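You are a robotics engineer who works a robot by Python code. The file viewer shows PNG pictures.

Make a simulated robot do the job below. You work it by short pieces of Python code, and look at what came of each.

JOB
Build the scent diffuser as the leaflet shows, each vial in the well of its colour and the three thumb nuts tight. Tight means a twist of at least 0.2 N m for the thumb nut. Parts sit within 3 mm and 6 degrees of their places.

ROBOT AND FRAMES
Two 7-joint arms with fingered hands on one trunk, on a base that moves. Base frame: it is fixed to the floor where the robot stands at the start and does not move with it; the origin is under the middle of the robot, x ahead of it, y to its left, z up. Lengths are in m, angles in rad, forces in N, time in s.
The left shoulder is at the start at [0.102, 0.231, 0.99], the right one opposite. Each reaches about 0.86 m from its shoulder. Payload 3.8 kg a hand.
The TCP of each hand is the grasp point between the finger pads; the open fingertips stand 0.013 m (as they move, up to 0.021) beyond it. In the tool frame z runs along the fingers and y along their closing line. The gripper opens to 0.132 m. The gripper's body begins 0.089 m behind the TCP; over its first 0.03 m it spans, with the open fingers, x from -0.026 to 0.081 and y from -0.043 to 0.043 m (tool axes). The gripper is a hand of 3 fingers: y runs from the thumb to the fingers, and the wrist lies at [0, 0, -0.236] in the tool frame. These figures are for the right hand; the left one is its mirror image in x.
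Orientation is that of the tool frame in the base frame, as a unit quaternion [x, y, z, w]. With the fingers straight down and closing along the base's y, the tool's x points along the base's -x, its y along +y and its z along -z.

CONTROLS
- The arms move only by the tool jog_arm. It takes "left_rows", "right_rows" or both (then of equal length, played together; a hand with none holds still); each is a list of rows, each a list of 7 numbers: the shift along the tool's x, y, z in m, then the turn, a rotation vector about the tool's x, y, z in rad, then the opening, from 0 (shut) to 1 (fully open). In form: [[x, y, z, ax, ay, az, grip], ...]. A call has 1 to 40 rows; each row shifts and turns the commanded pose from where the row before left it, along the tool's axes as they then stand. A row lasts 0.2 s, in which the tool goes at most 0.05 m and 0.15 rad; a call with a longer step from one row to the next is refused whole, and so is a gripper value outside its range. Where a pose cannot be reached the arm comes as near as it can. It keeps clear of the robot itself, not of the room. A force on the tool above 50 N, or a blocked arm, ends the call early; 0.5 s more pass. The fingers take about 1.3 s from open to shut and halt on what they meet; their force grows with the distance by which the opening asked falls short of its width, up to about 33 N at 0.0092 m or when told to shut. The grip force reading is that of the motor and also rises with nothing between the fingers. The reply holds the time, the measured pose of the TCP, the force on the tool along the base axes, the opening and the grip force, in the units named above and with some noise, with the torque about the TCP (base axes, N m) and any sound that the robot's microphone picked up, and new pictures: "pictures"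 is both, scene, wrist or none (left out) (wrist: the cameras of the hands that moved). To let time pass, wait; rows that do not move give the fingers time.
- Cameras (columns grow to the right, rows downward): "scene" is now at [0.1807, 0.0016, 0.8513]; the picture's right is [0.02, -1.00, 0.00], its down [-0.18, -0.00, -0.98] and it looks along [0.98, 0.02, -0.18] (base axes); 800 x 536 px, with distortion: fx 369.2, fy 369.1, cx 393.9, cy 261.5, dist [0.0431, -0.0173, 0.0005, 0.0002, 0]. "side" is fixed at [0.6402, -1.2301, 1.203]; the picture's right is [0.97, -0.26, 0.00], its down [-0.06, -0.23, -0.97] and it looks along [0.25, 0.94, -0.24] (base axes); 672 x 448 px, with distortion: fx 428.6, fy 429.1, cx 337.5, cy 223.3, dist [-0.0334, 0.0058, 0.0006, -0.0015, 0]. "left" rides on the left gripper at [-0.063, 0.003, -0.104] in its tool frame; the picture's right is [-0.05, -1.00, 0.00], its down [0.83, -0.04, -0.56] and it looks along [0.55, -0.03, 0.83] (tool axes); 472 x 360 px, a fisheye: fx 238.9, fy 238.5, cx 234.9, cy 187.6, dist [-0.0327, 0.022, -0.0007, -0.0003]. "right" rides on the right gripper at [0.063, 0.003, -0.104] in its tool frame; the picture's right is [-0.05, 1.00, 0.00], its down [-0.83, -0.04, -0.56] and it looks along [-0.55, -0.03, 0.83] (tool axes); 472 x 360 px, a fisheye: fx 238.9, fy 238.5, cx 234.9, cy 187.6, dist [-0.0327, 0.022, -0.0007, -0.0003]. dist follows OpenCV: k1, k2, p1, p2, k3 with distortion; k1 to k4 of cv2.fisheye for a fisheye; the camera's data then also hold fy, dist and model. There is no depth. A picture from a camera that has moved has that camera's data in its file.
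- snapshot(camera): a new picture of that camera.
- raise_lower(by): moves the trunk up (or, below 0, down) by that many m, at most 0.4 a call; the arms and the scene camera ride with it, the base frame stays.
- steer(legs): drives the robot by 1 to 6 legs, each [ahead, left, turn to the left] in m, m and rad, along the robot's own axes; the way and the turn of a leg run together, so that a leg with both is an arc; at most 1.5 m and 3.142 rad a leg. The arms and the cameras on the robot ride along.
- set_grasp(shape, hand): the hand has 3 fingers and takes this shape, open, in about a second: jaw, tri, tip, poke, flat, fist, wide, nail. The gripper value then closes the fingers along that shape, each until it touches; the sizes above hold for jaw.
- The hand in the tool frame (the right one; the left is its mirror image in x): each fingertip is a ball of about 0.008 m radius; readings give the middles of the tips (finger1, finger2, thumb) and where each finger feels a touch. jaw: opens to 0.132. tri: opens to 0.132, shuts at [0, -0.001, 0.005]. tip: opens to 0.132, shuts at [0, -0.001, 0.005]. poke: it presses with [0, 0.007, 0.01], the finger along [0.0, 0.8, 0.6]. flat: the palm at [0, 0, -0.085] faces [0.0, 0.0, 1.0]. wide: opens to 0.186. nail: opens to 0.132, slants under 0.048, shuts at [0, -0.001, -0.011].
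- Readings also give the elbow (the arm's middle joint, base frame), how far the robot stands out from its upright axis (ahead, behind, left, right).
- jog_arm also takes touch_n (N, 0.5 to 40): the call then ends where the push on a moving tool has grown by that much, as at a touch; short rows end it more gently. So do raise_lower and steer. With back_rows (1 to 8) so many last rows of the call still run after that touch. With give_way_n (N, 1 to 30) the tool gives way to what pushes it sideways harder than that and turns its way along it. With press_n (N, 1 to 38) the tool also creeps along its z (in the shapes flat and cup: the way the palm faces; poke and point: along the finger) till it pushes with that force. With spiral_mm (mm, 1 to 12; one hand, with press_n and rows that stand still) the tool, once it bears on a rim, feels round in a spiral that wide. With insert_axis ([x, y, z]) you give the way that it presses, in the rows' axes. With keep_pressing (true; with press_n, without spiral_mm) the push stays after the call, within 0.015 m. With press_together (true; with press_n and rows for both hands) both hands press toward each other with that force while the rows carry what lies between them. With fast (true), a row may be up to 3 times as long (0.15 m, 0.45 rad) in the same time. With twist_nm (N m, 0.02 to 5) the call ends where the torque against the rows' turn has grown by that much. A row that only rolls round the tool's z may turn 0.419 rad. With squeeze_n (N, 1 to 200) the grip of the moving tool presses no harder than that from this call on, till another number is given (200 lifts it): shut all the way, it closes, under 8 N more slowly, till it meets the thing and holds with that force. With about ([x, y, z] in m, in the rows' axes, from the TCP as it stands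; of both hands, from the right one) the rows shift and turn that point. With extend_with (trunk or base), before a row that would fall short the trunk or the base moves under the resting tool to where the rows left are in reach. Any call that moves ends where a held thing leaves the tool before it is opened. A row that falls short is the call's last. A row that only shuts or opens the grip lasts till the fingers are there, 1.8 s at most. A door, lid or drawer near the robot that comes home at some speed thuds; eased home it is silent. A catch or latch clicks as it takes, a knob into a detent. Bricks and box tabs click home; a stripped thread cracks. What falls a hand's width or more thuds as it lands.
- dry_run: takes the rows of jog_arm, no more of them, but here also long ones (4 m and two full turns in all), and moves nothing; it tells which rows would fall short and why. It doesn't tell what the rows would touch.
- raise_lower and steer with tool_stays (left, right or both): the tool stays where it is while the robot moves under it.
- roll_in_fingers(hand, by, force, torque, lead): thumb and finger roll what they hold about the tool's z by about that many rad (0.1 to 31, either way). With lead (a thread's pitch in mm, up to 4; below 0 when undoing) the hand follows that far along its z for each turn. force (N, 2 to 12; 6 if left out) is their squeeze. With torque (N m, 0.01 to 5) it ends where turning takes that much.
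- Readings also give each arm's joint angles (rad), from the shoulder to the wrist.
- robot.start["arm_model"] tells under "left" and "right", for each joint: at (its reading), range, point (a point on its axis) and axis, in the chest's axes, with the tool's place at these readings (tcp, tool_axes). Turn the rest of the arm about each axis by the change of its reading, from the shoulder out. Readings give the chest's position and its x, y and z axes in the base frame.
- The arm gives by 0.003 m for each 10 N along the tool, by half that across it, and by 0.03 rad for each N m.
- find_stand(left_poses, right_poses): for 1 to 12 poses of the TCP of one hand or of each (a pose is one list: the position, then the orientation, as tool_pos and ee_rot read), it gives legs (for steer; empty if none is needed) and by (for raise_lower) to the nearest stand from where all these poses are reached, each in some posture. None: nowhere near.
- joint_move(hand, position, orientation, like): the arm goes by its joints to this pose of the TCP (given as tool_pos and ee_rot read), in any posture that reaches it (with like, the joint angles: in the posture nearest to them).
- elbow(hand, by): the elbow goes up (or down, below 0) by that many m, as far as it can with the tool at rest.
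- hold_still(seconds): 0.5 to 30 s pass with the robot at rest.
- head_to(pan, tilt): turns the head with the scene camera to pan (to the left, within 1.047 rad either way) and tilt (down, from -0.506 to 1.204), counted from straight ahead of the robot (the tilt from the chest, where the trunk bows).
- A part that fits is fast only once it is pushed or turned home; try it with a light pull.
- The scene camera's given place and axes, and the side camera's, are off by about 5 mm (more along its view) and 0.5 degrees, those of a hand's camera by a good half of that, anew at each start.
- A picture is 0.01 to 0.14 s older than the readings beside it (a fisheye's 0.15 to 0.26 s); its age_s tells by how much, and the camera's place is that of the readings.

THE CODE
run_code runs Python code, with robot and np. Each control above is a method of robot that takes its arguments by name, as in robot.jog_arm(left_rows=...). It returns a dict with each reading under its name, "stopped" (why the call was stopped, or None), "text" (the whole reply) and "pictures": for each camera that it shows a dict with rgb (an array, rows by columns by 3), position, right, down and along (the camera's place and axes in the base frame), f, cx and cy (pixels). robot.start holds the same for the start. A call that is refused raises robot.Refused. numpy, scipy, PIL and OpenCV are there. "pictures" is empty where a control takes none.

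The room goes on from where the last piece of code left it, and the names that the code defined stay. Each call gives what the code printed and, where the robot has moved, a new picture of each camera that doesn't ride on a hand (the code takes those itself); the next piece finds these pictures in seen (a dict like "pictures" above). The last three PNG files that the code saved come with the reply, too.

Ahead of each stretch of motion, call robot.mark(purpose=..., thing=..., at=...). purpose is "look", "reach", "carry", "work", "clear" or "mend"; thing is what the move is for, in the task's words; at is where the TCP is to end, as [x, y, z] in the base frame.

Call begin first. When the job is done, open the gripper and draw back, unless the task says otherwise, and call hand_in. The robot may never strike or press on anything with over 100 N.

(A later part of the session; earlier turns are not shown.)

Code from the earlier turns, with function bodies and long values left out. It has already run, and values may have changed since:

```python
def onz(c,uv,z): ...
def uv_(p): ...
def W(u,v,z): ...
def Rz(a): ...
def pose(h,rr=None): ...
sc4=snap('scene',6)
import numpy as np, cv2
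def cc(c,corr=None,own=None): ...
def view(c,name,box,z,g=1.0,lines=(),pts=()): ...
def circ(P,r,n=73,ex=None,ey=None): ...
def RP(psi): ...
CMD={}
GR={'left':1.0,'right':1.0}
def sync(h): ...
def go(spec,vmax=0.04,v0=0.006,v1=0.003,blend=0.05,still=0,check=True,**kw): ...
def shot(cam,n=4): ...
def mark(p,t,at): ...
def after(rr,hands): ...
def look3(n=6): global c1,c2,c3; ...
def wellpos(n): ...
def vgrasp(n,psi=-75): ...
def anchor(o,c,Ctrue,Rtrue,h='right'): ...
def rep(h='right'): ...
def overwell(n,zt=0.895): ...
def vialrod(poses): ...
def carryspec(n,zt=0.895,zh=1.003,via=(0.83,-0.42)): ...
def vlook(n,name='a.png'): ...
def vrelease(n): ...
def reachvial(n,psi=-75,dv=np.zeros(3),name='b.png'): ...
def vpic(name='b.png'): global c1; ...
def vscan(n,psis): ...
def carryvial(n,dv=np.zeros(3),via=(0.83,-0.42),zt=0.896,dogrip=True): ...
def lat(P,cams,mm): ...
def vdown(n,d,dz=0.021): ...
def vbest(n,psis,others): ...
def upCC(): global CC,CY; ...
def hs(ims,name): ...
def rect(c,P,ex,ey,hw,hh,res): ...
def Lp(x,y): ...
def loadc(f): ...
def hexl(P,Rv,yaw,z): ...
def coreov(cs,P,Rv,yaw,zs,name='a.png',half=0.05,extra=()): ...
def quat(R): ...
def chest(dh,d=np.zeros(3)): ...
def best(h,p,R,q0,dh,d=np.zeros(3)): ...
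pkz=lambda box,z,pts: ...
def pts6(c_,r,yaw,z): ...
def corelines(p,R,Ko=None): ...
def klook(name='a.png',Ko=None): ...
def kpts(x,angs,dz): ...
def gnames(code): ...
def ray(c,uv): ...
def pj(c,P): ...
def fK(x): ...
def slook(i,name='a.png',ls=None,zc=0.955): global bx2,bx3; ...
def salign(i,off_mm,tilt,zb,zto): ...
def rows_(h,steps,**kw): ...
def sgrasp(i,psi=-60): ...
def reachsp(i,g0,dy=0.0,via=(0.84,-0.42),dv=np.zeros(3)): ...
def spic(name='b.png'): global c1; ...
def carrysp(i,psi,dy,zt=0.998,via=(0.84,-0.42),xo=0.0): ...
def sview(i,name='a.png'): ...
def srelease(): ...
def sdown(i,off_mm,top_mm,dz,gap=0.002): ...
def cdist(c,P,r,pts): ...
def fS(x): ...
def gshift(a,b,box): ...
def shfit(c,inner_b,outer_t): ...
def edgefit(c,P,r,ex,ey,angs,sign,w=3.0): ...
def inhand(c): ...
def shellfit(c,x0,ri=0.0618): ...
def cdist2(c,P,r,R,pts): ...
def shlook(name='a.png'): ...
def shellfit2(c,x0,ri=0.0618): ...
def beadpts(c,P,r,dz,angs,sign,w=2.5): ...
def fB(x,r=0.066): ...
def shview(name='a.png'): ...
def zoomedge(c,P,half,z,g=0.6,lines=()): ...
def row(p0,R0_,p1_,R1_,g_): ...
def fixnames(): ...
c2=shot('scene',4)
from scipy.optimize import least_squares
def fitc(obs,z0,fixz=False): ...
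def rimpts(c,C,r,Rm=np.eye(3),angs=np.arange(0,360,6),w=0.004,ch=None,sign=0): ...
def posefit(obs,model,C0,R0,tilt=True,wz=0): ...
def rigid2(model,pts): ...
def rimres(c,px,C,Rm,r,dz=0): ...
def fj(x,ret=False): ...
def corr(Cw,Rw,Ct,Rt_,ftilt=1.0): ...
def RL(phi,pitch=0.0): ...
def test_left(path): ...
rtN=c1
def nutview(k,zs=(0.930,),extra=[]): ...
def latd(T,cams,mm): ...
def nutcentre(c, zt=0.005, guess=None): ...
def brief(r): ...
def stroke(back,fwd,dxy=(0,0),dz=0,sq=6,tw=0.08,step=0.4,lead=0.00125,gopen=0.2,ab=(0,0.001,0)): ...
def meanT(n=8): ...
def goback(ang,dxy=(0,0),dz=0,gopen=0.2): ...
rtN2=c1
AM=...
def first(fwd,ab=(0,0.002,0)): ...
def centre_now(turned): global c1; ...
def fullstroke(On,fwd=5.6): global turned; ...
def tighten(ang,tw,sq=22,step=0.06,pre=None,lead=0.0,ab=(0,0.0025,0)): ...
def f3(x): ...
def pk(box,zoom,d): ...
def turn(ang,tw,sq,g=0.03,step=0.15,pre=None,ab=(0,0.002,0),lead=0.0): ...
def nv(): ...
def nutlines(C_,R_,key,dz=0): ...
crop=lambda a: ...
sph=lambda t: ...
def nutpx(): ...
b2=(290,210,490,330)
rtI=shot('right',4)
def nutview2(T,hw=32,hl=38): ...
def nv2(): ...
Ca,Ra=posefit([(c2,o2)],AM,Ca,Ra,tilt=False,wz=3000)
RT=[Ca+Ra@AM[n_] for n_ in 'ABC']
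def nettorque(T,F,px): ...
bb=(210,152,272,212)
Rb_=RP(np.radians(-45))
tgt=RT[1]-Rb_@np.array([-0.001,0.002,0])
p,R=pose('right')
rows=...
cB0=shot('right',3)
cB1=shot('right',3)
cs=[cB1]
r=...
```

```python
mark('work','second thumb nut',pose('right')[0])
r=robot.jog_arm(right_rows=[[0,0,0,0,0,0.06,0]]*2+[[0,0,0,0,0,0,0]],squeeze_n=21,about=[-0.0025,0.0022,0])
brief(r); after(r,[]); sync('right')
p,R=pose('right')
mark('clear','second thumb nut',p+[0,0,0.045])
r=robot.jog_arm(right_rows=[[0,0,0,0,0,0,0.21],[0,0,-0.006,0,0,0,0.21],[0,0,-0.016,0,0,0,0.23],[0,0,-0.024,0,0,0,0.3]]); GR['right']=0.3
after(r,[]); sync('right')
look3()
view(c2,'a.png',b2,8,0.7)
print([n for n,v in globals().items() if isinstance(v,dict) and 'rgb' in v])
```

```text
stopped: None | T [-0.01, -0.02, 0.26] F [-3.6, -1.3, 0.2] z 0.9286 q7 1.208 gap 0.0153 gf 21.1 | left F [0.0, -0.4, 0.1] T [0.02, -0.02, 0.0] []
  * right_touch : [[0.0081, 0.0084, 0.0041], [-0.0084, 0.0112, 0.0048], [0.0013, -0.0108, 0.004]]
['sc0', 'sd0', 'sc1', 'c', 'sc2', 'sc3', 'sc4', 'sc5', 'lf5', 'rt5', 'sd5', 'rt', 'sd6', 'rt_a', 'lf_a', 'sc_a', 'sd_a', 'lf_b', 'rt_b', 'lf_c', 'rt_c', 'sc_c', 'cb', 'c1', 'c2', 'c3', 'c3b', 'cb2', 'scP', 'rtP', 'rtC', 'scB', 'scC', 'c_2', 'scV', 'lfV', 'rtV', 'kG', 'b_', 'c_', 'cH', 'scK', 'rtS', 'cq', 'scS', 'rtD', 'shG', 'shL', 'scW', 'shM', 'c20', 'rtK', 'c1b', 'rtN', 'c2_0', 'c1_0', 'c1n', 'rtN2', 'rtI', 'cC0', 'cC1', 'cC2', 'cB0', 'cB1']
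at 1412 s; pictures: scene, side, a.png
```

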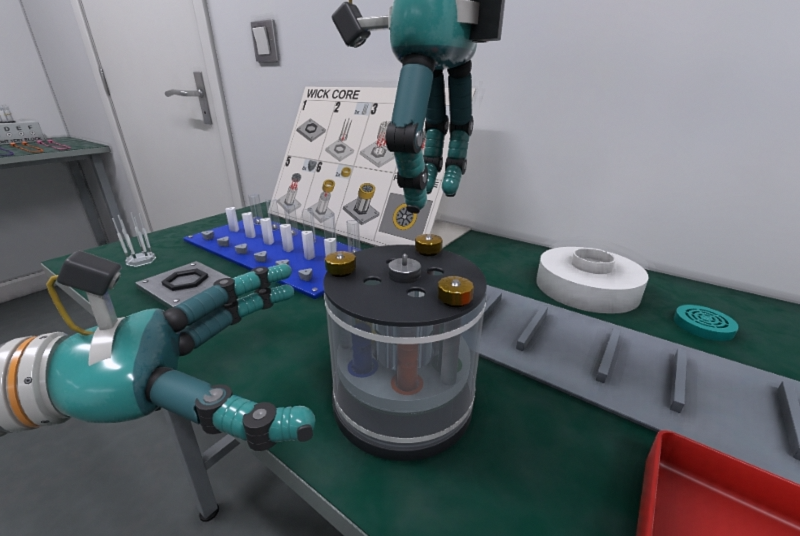

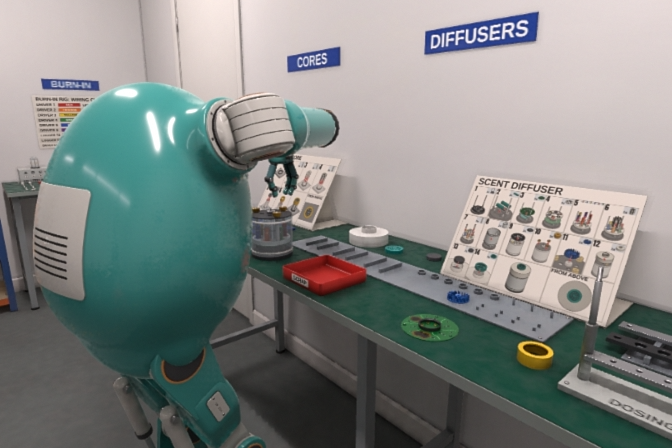

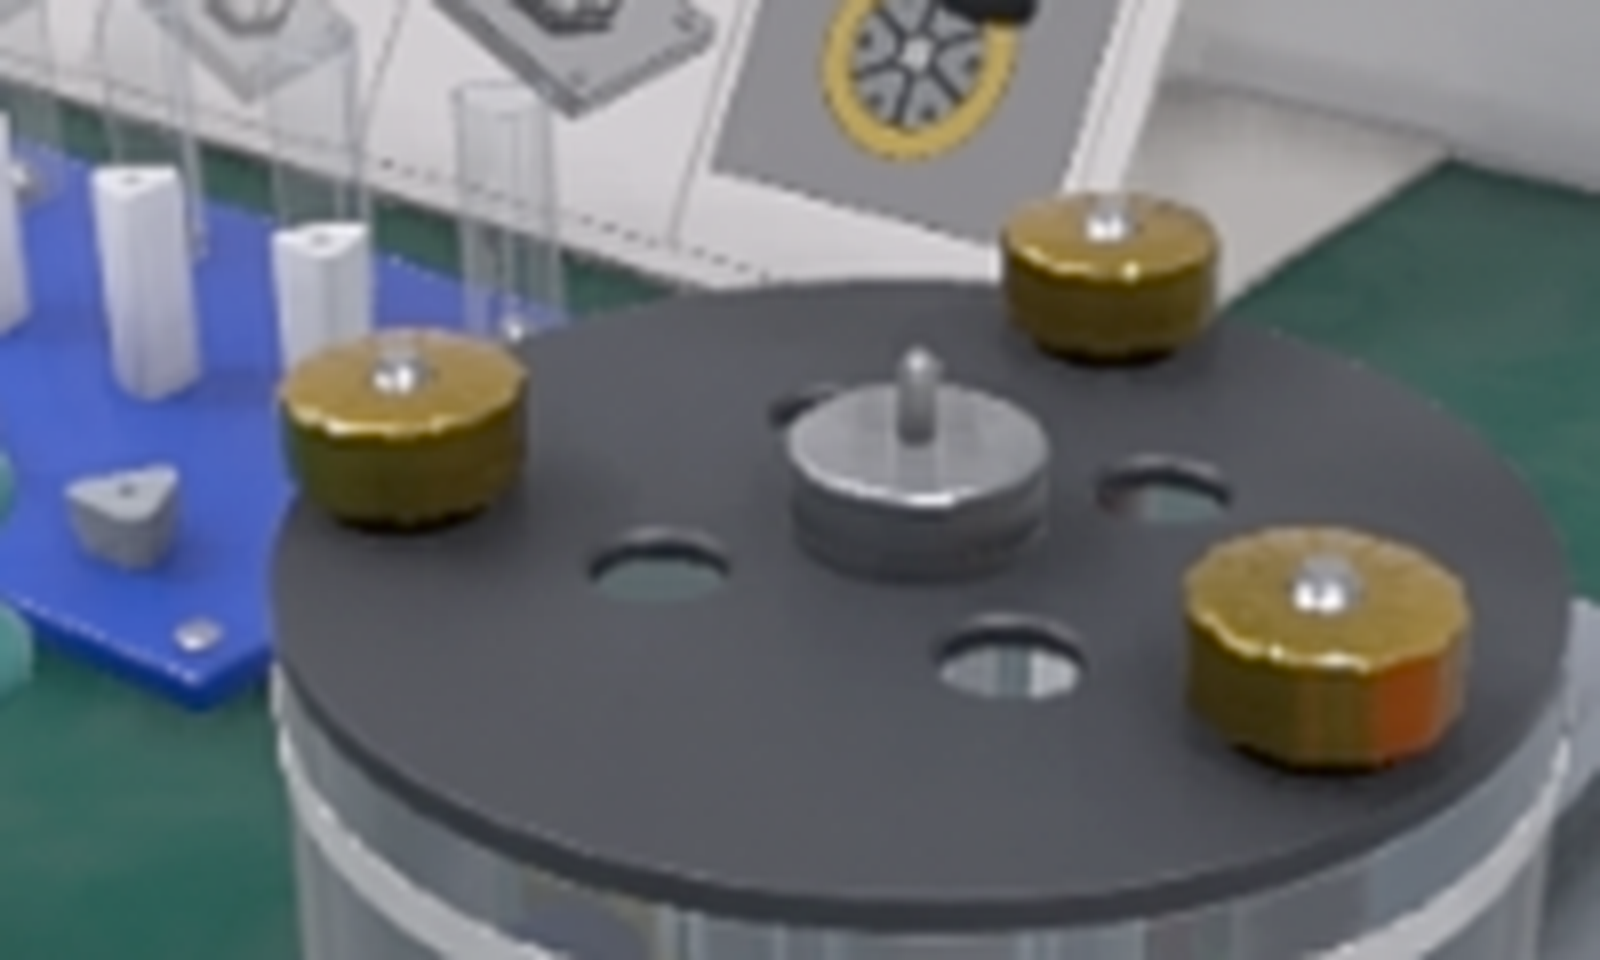

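```python
o2=pk(b2,8,{'A':(399,352),'B':(1110,205),'C':(1326,571),'s':(918,357),'m':(918,444),'v1':(660,564),'v4':(1012,656),'v3':(1164,488)})
Ca,Ra=posefit([(c2,o2)],AM,Ca,Ra,tilt=False,wz=3000); Ca[2]=0.913
AC=Ca.copy(); AY=np.arctan2(Ra[1,0],Ra[0,0]); RT=[Ca+Ra@AM[n_] for n_ in 'ABC']
def sheet(c,name):
    q=pj(c,W(1.06,-0.92,0.88))[0]; print(name,q.round(0),np.linalg.norm(np.array(c['position'])-W(1.06,-0.92,0.88)).round(2))
for n in ['sc0','sc1','sc2','sc3','sc4','sc5','scP','scB','scC','scV','scK','scS','scW']:
    try: sheet(globals()[n],n)
    except Exception as e: print(n,e)
view(sc4,'a.png',(0,0,800,536),2,0.9)
```

```text
C [ 0.7373 -0.262   0.913 ] rot deg (u,v,z) [0.   0.   9.42] res [ 0.6 -0.   0.7  0.1  0.7 -0.9 -0.2 -0.2 -0.4 -0.5 -0.4  0.7 -0.4  0.4 -0.6  0.6]
sc0 [523. 183.] 1.23
sc1 [520. 256.] 1.22
sc2 [932. 370.] 0.74
sc3 [1128.  439.] 0.68
sc4 [488. 177.] 0.63
sc5 [5516. 1402.] 0.71
scP [5479. 1395.] 0.71
scB [5480. 1397.] 0.71
scC [5465. 1394.] 0.71
scV [5509. 1401.] 0.71
scK [6451. 1659.] 0.72
scS [6539. 1673.] 0.72
scW [1945.  598.] 0.76
at 1412 s; pictures: a.png
```

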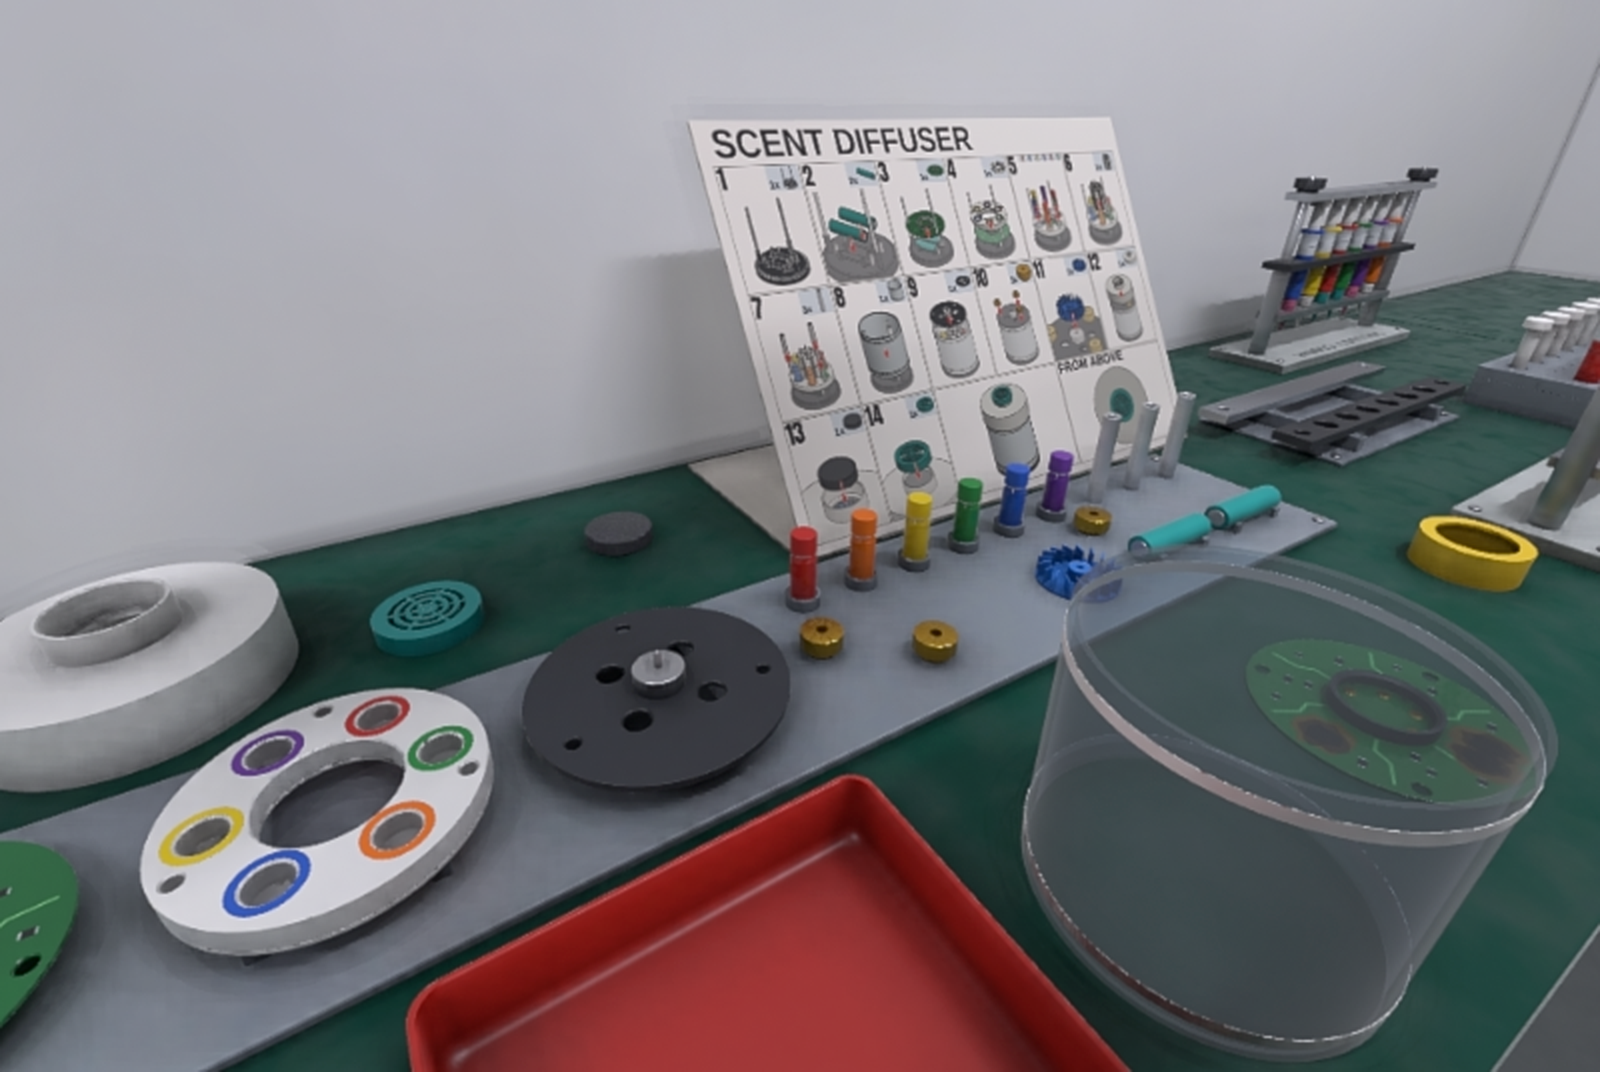

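```python
hs([view(sc4,None,(510,120,590,185),11,0.9),view(sc4,None,(385,185,530,270),7,0.9)],'a.png')
ims=[]
IM=W(0.881,-0.849,0.795)
for n in ['sc4','rtI','rtN','rtN2','rtK']:
    c=globals()[n]; q=pj(c,IM)[0]
    d=np.linalg.norm(np.array(c['position'])-IM); hw=int(0.042/d*c['f'])
    print(n,q.round(0),round(d,3),uv_(np.array(c['position'])).round(3))
    if hw<q[0]<c['rgb'].shape[1]-hw and hw<q[1]<c['rgb'].shape[0]-hw:
        box=(int(q[0])-hw,int(q[1])-hw,int(q[0])+hw,int(q[1])+hw); z=int(300/hw); print('  box',box,z)
        ims.append(view(c,None,box,z,0.7))
hs(ims[:3],'b.png')
if len(ims)>3: hs(ims[3:],'c.png')
```

```text
sc4 [539. 285.] 0.503 [ 0.637 -0.489  1.047]
  box (508, 255, 568, 315) 10
rtI [344.  99.] 0.2 [ 0.838 -0.932  0.972]
  box (293, 48, 393, 148) 6
rtN [ 54. 142.] 0.253 [ 0.847 -0.667  0.968]
  box (14, 102, 92, 180) 7
rtN2 [ 90. 188.] 0.202 [ 0.809 -0.719  0.932]
  box (41, 139, 139, 237) 6
rtK [ 72. 264.] 0.35 [ 0.868 -0.535  0.949]
  box (44, 235, 100, 291) 10
at 1412 s; pictures: a.png, b.png, c.png
```

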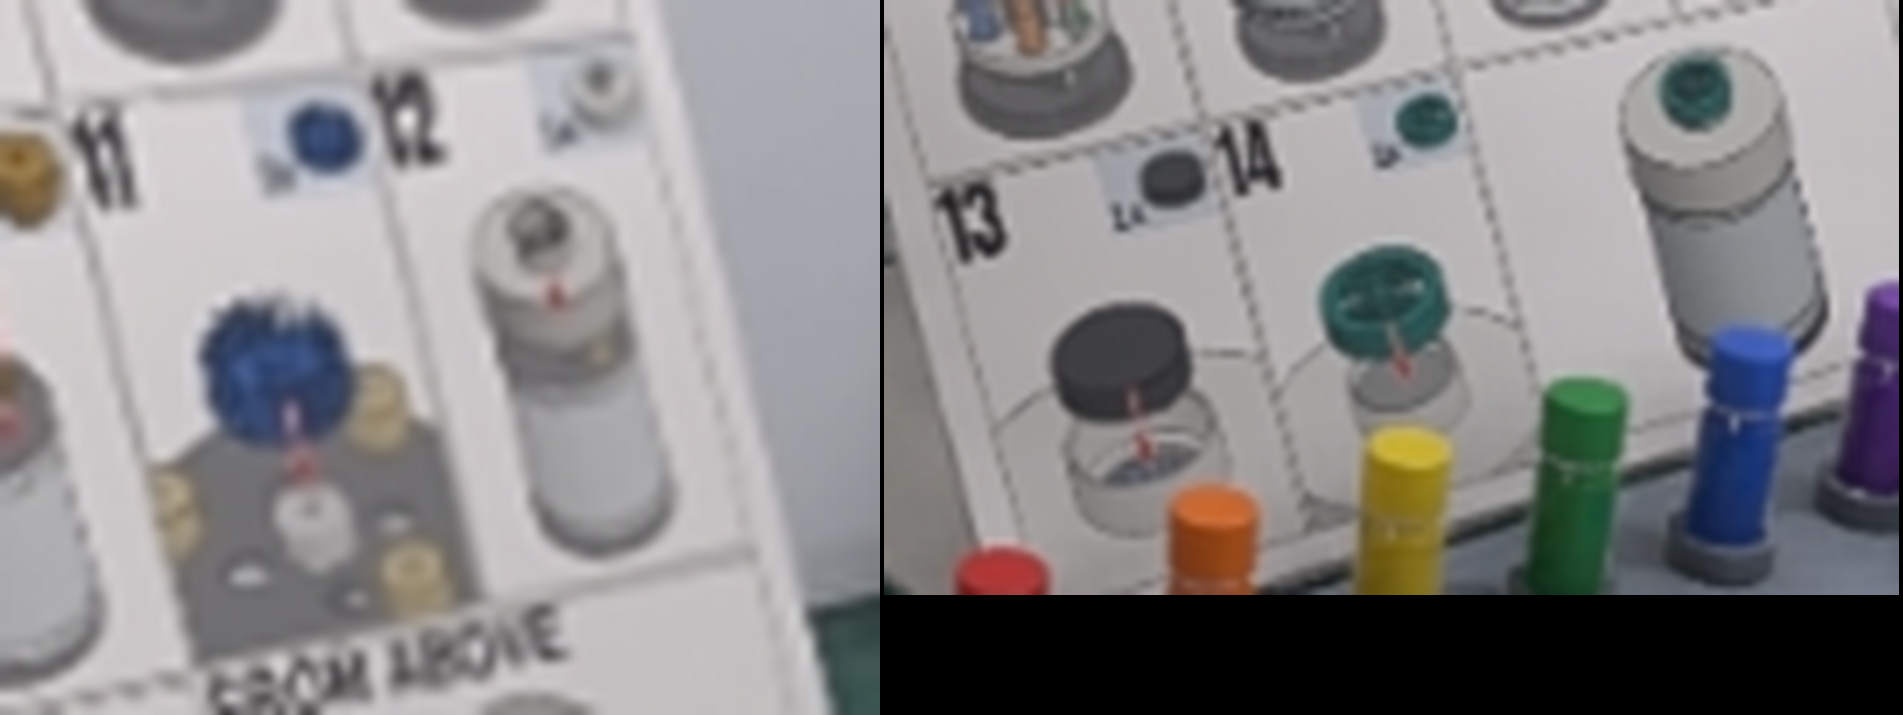

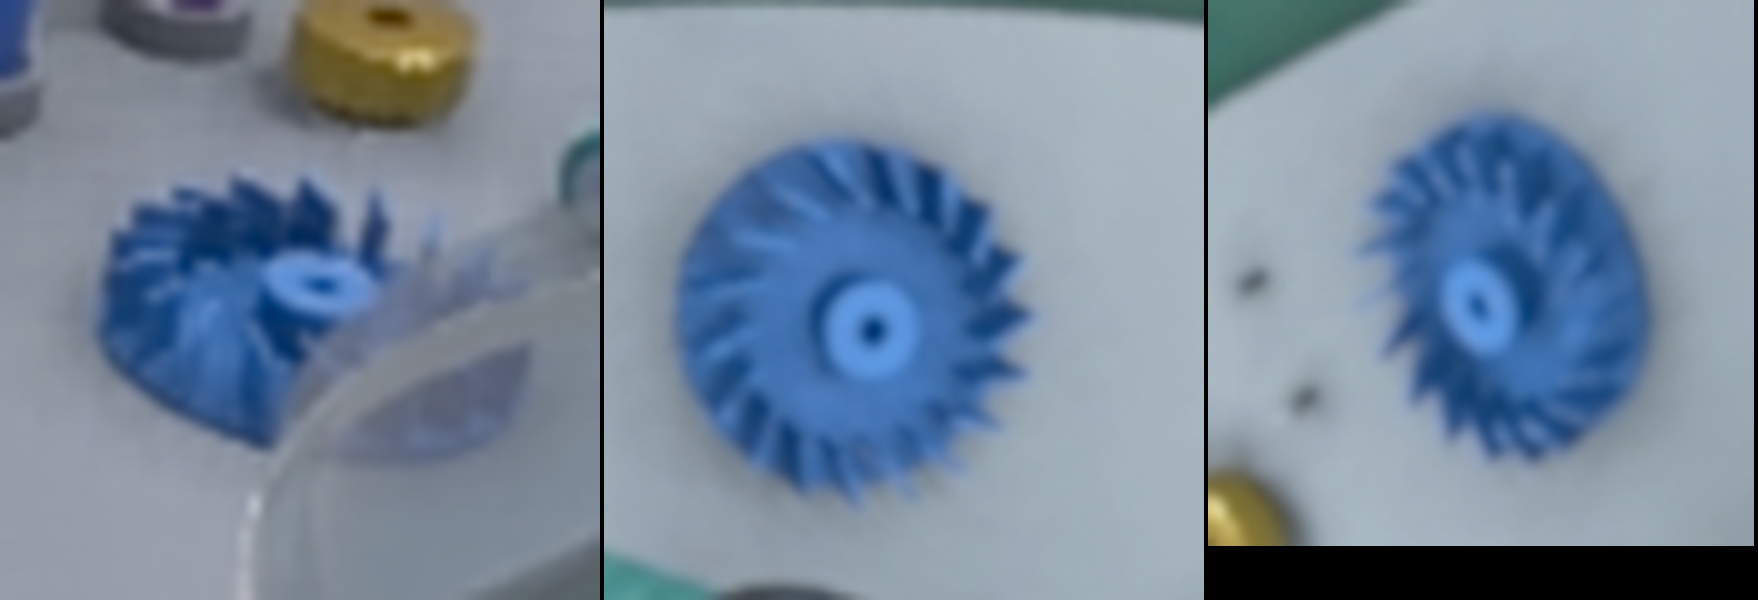

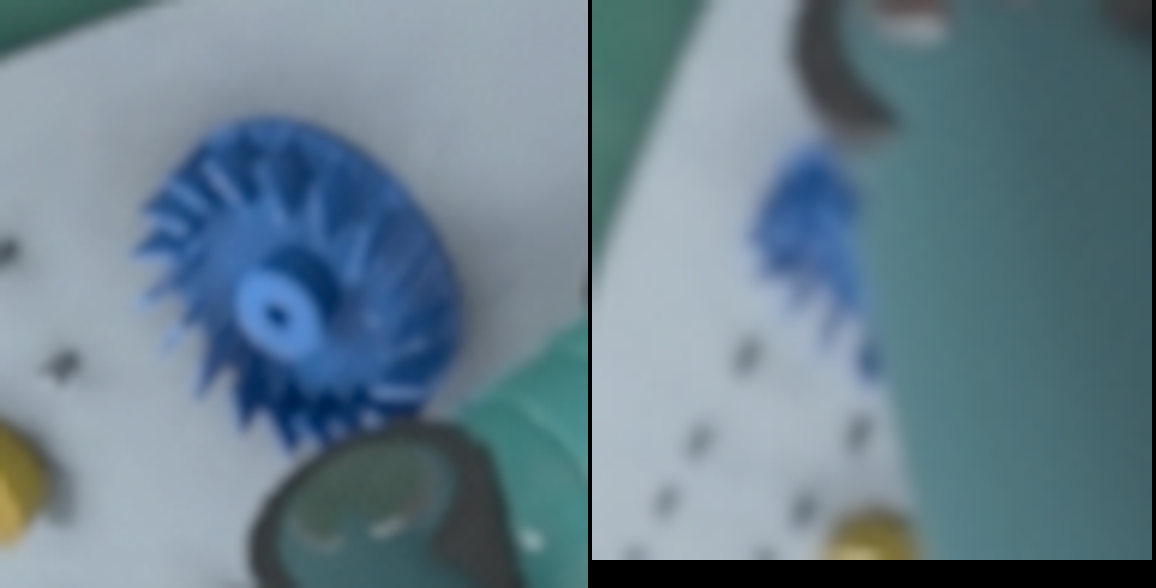

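```python
obs=[(sc4,pkz((508,255,568,315),10,[(320,284)])[0]),(rtI,pkz((293,48,393,148),6,[(268,329)])[0]),(rtN,pkz((14,102,92,180),7,[(270,305)])[0]),(rtN2,pkz((41,139,139,237),6,[(277,315)])[0])]
s=least_squares(lambda x:np.concatenate([pj(c,x)[0]-q for c,q in obs]),IM,x_scale=1e-3)
print(uv_(s.x).round(4),s.fun.round(1))
H=s.x.copy()
ims=[]
for (c,q),box,z in zip(obs,[(508,255,568,315),(293,48,393,148),(14,102,92,180),(41,139,139,237)],[10,6,7,6]):
    Hc=onz(cc(c),q,0.798).ravel(); print(uv_(Hc).round(4))
    ln=[circ(np.r_[Hc[:2],0.7845],0.026),circ(np.r_[Hc[:2],0.798],0.025),circ(np.r_[Hc[:2],0.798],0.007)]
    ims.append(view(c,None,box,z+1,0.7,lines=ln))
hs(ims[:2],'a.png'); hs(ims[2:],'b.png')
```

```text
[ 0.8839 -0.8547  0.7943] [ 0.2  0.7  0.  -0.2 -0.3  0.1  0.2  0.6]
[ 0.8816 -0.8504  0.798 ]
[ 0.8831 -0.8563  0.798 ]
[ 0.8832 -0.8503  0.798 ]
[ 0.8813 -0.851   0.798 ]
at 1412 s; pictures: a.png, b.png
```

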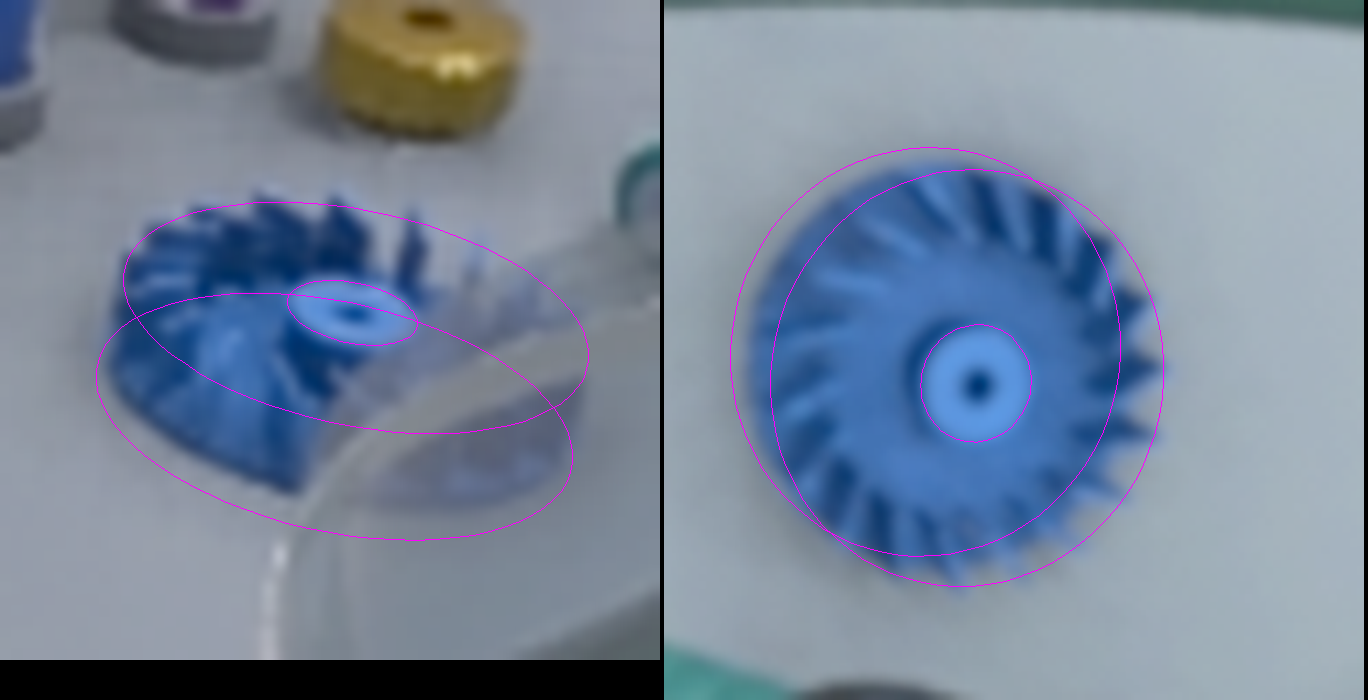

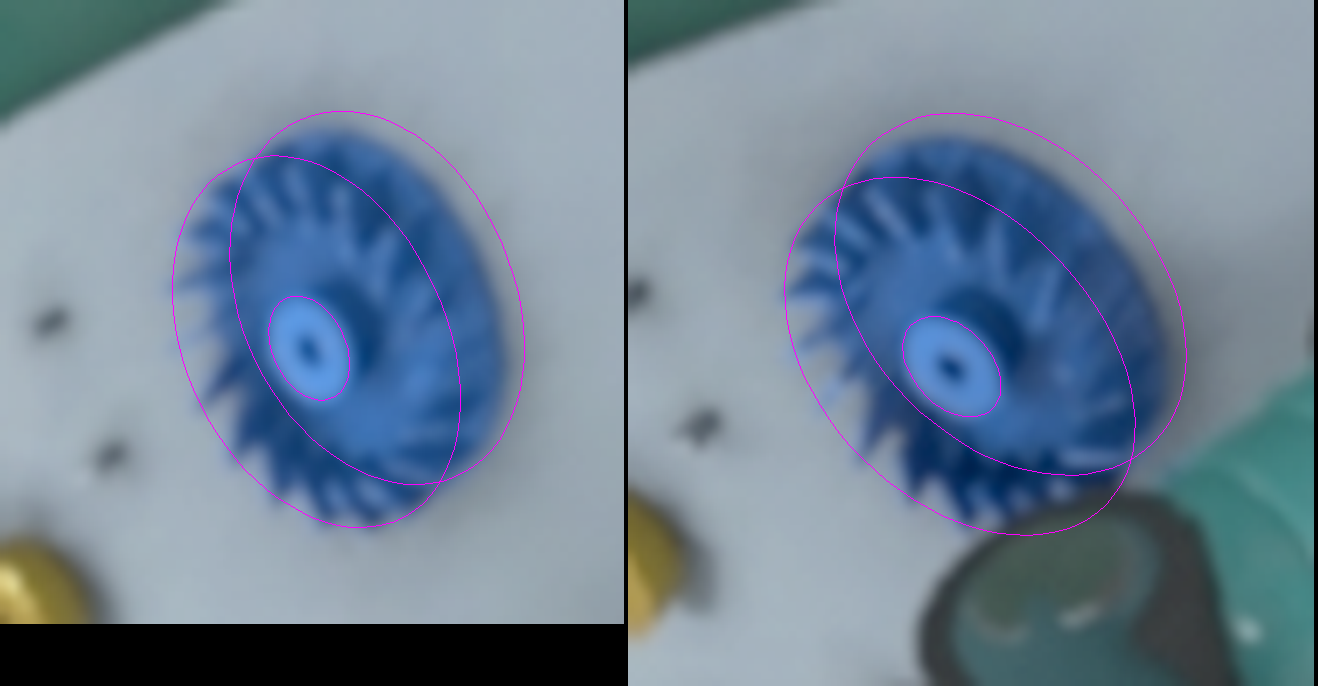

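```python
IM=W(0.8839,-0.8547,0.7945)
Ri=RP(np.radians(-36))
p,R=pose('right')
tgt=IM-Ri@np.array([0,0.001,0]); tgt[2]=0.825
mark('reach','impeller',tgt)
r=go({'right':[(W(0.82,-0.42,0.975),RP(np.radians(-60)),0.47),(W(0.875,-0.78,0.92),Ri,0.48),(tgt+[0,0,0.03],Ri,0.48),(tgt,Ri,0.48)]},vmax=0.045,still=2)
c1=shot('right',3); p,R=pose('right')
bb=(130,70,350,240)
view(c1,'a.png',bb,6,0.8,lines=[circ(IM,0.025),circ(IM,0.007),circ(IM-[0,0,0.01],0.025)])
print(r['right_fingertips'])
```

```text
right uv [ 0.8874 -0.8551  0.8223] err mm [ 4.1  0.4 -2.7] mrad [ 1. -5.  0.] gap 0.0623 gf 0.2 F [0.1 0.3 0.6] T [ 0.   -0.04  0.02] q [0.859, 1.499, -0.97, 1.578, 1.562, -1.22, -0.375]
[[0.0115, 0.0393, 0.0054], [-0.012, 0.0404, 0.005], [0.0, -0.0407, 0.0045]]
at 1416 s; pictures: scene, side, a.png
```

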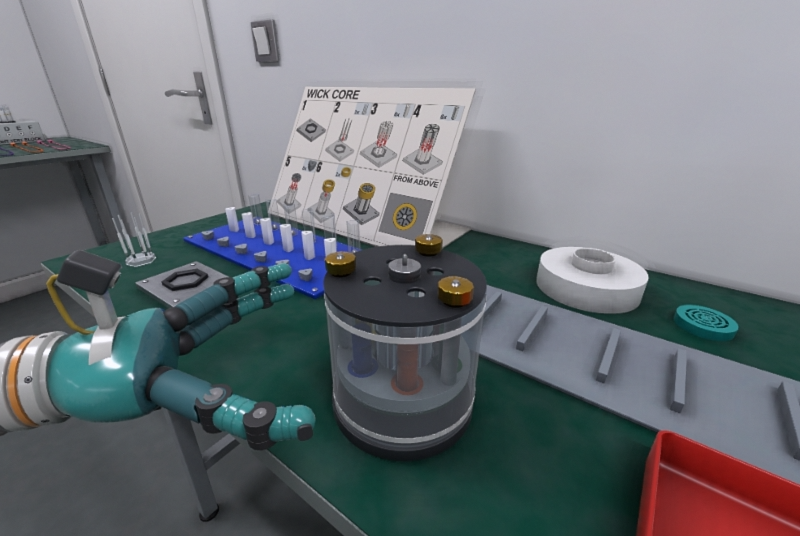

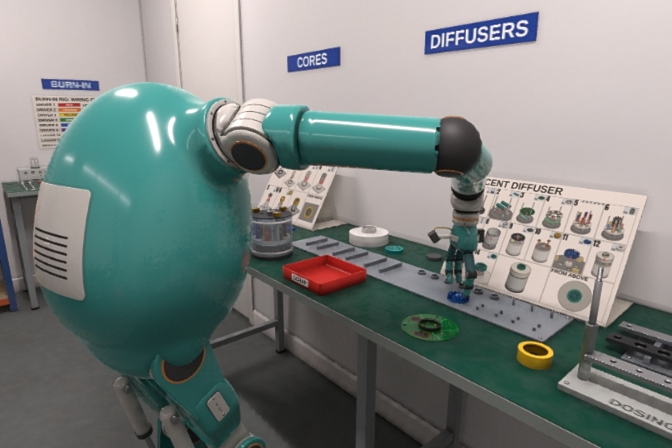

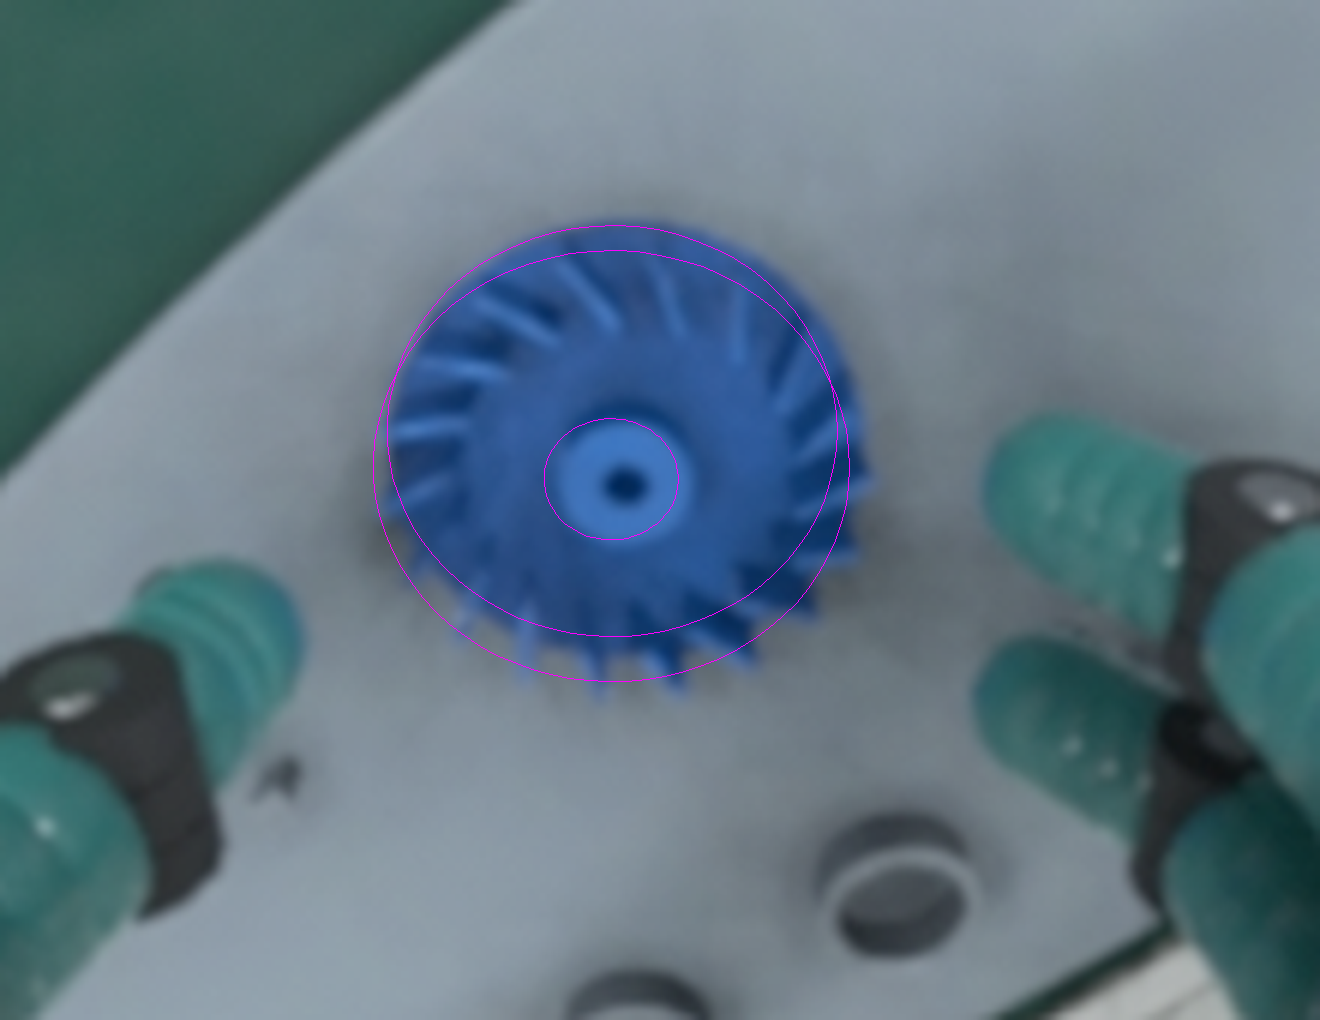

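```python
IM=onz(cc(c1),pkz(bb,6,[(625,483)])[0],0.7945).ravel()
p,R=pose('right'); pc,Rc=CMD['right']
On=R.T@(IM-p); print(On.round(4))
mark('reach','impeller',np.r_[(IM-R@np.array([0,0.001,0]))[:2],0.799])
dz=p[2]-0.7965
rows=[[float(On[0]),float(On[1]-0.001),0.005,0,0,0,0.45],[0,0,0.005,0,0,0,0.44],[0,0,0.005,0,0,0,0.44],[0,0,0.004,0,0,0,0.44]]
rest=dz-0.019; n=int(np.ceil(rest/0.0015)); rows+=[[0,0,rest/n,0,0,0,0.44]]*n
r=robot.jog_arm(right_rows=rows,touch_n=2); GR['right']=0.44
brief(r); after(r,[]); sync('right'); print(r['right_fingertips'])
c1=shot('right',3); p,R=pose('right')
bb=(140,100,340,250)
view(c1,'a.png',bb,6,0.8,lines=[circ(p+R@np.array([0,0.001,p[2]-0.7945]),r_) for r_ in (0.025,0.007)])
```

```text
[ 0.0028 -0.0004  0.0278]
stopped: stopped in row 9 (right hand): the force on the tool changed by as much as was asked; the commanded pose now lies on the row's line, as far along as the tool got | T [0.03, 0.02, 0.06] F [-0.7, -1.3, 2.6] z 0.8004 q7 -0.372 gap 0.0573 gf 0.1 | left F [0.1, -0.3, -0.1] T [-0.02, 0.02, 0.01] []
STOPPED: stopped in row 9 (right hand): the force on the tool changed by as much as was asked; the commanded pose now lies on the row's line, as far along as the tool got
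  * right_touch : [[0.0133, 0.0367, 0.0151], [-0.0098, 0.0375, 0.015], None]
  * stopped in row 9 (right hand) : the force on the tool changed by as much as was asked; the commanded pose now lies on the row's line, as far along as the tool got
[[0.0114, 0.0365, 0.0046], [-0.0124, 0.0361, 0.0064], [-0.0003, -0.0381, 0.0045]]
at 1418 s; pictures: scene, side, a.png
```

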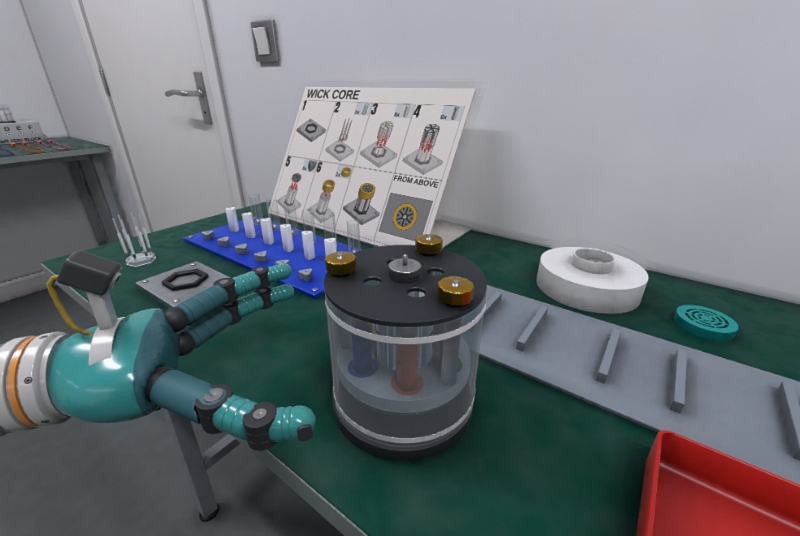

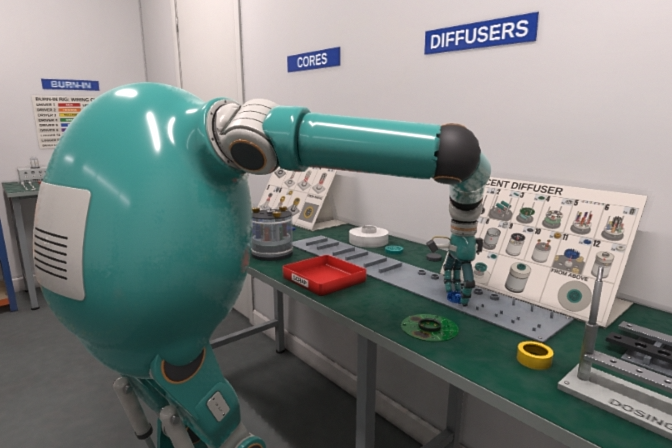

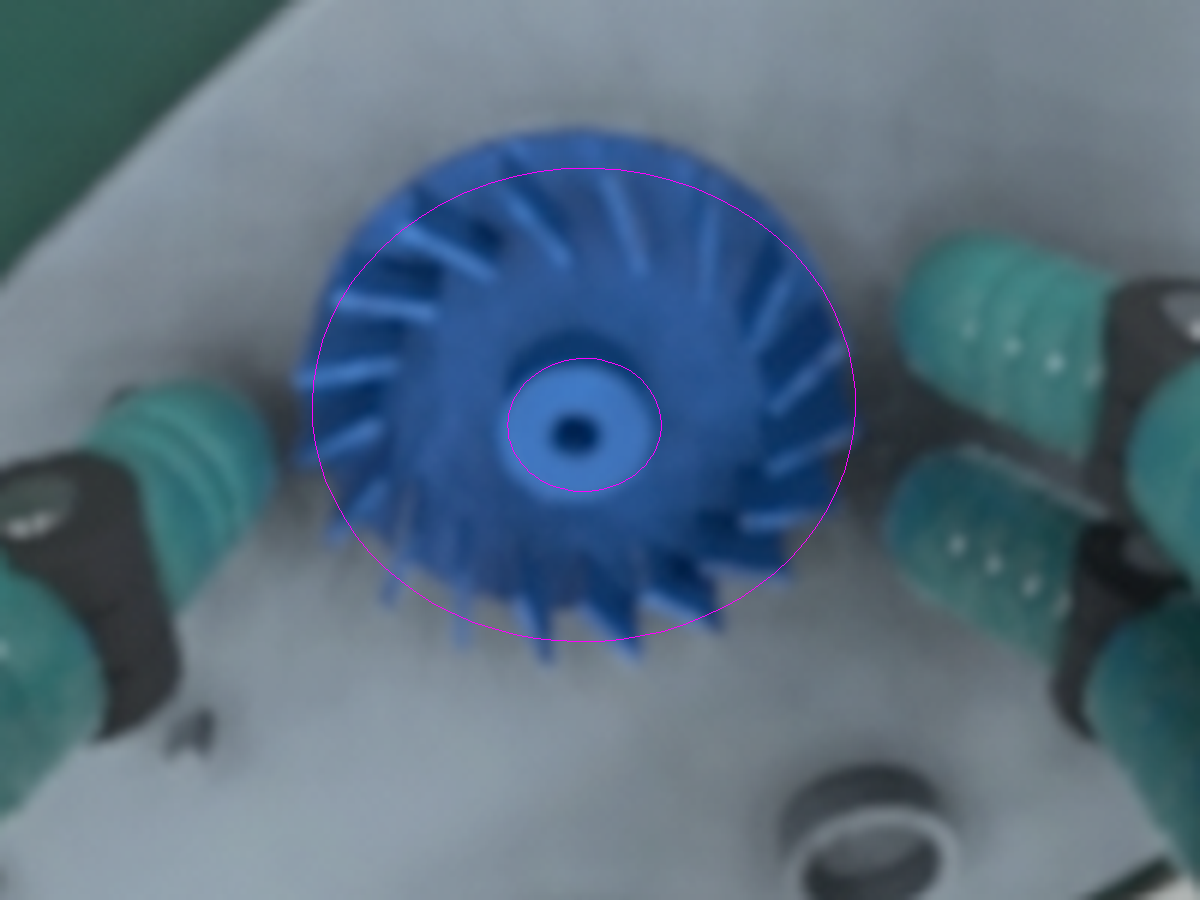

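```python
p,R=pose('right')
mark('reach','impeller',p)
r=robot.jog_arm(right_rows=[[-0.0005,-0.0005,-0.0002,-0.016,0,0,0.44],[0,0,0,0,0,0,0],[0,0,0,0,0,0,0],[0,0,0,0,0,0,0]],squeeze_n=5); GR['right']=0
brief(r); after(r,[]); sync('right'); print(r['right_fingertips'])
Rpick=pose('right')[1].copy(); zpick=r['right_tool_pos'][2]
c1=shot('right',3); cI0=c1
if r['right_finger_gap']>0.04:
    mark('carry','impeller',p+[0,0,0.03])
    r=robot.jog_arm(right_rows=[[0,0,-0.005,0,0,0,0],[0,0,-0.008,0,0,0,0],[0,0,-0.012,0,0,0,0],[0,0,0,0,0,0,0]])
    brief(r); after(r,[]); sync('right')
c1=shot('right',3); cI1=c1
hs([view(c,None,bb,4,0.8) for c in (cI0,cI1)],'a.png')
```

```text
stopped: None | T [-0.04, 0.02, 0.0] F [0.4, 0.4, 2.0] z 0.8026 q7 -0.386 gap 0.0452 gf 5.6 | left F [-0.6, 0.6, 0.4] T [0.01, -0.03, 0.02] []
  * right_touch : [[0.0082, 0.0259, 0.0055], [-0.0087, 0.0242, 0.0057], [-0.0008, -0.028, 0.0072]]
[[0.0121, 0.0313, 0.0052], [-0.0124, 0.0312, 0.0055], [0.0005, -0.032, 0.0048]]
stopped: None | T [0.01, 0.0, 0.0] F [1.1, 0.8, -0.2] z 0.827 q7 -0.38 gap 0.0452 gf 4.8 | left F [0.3, -0.2, -0.6] T [-0.03, 0.03, -0.01] []
  * right_touch : [[0.0085, 0.0248, 0.005], [-0.0089, 0.025, 0.0047], [-0.0014, -0.0244, 0.0035]]
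at 1421 s; pictures: scene, side, a.png
```

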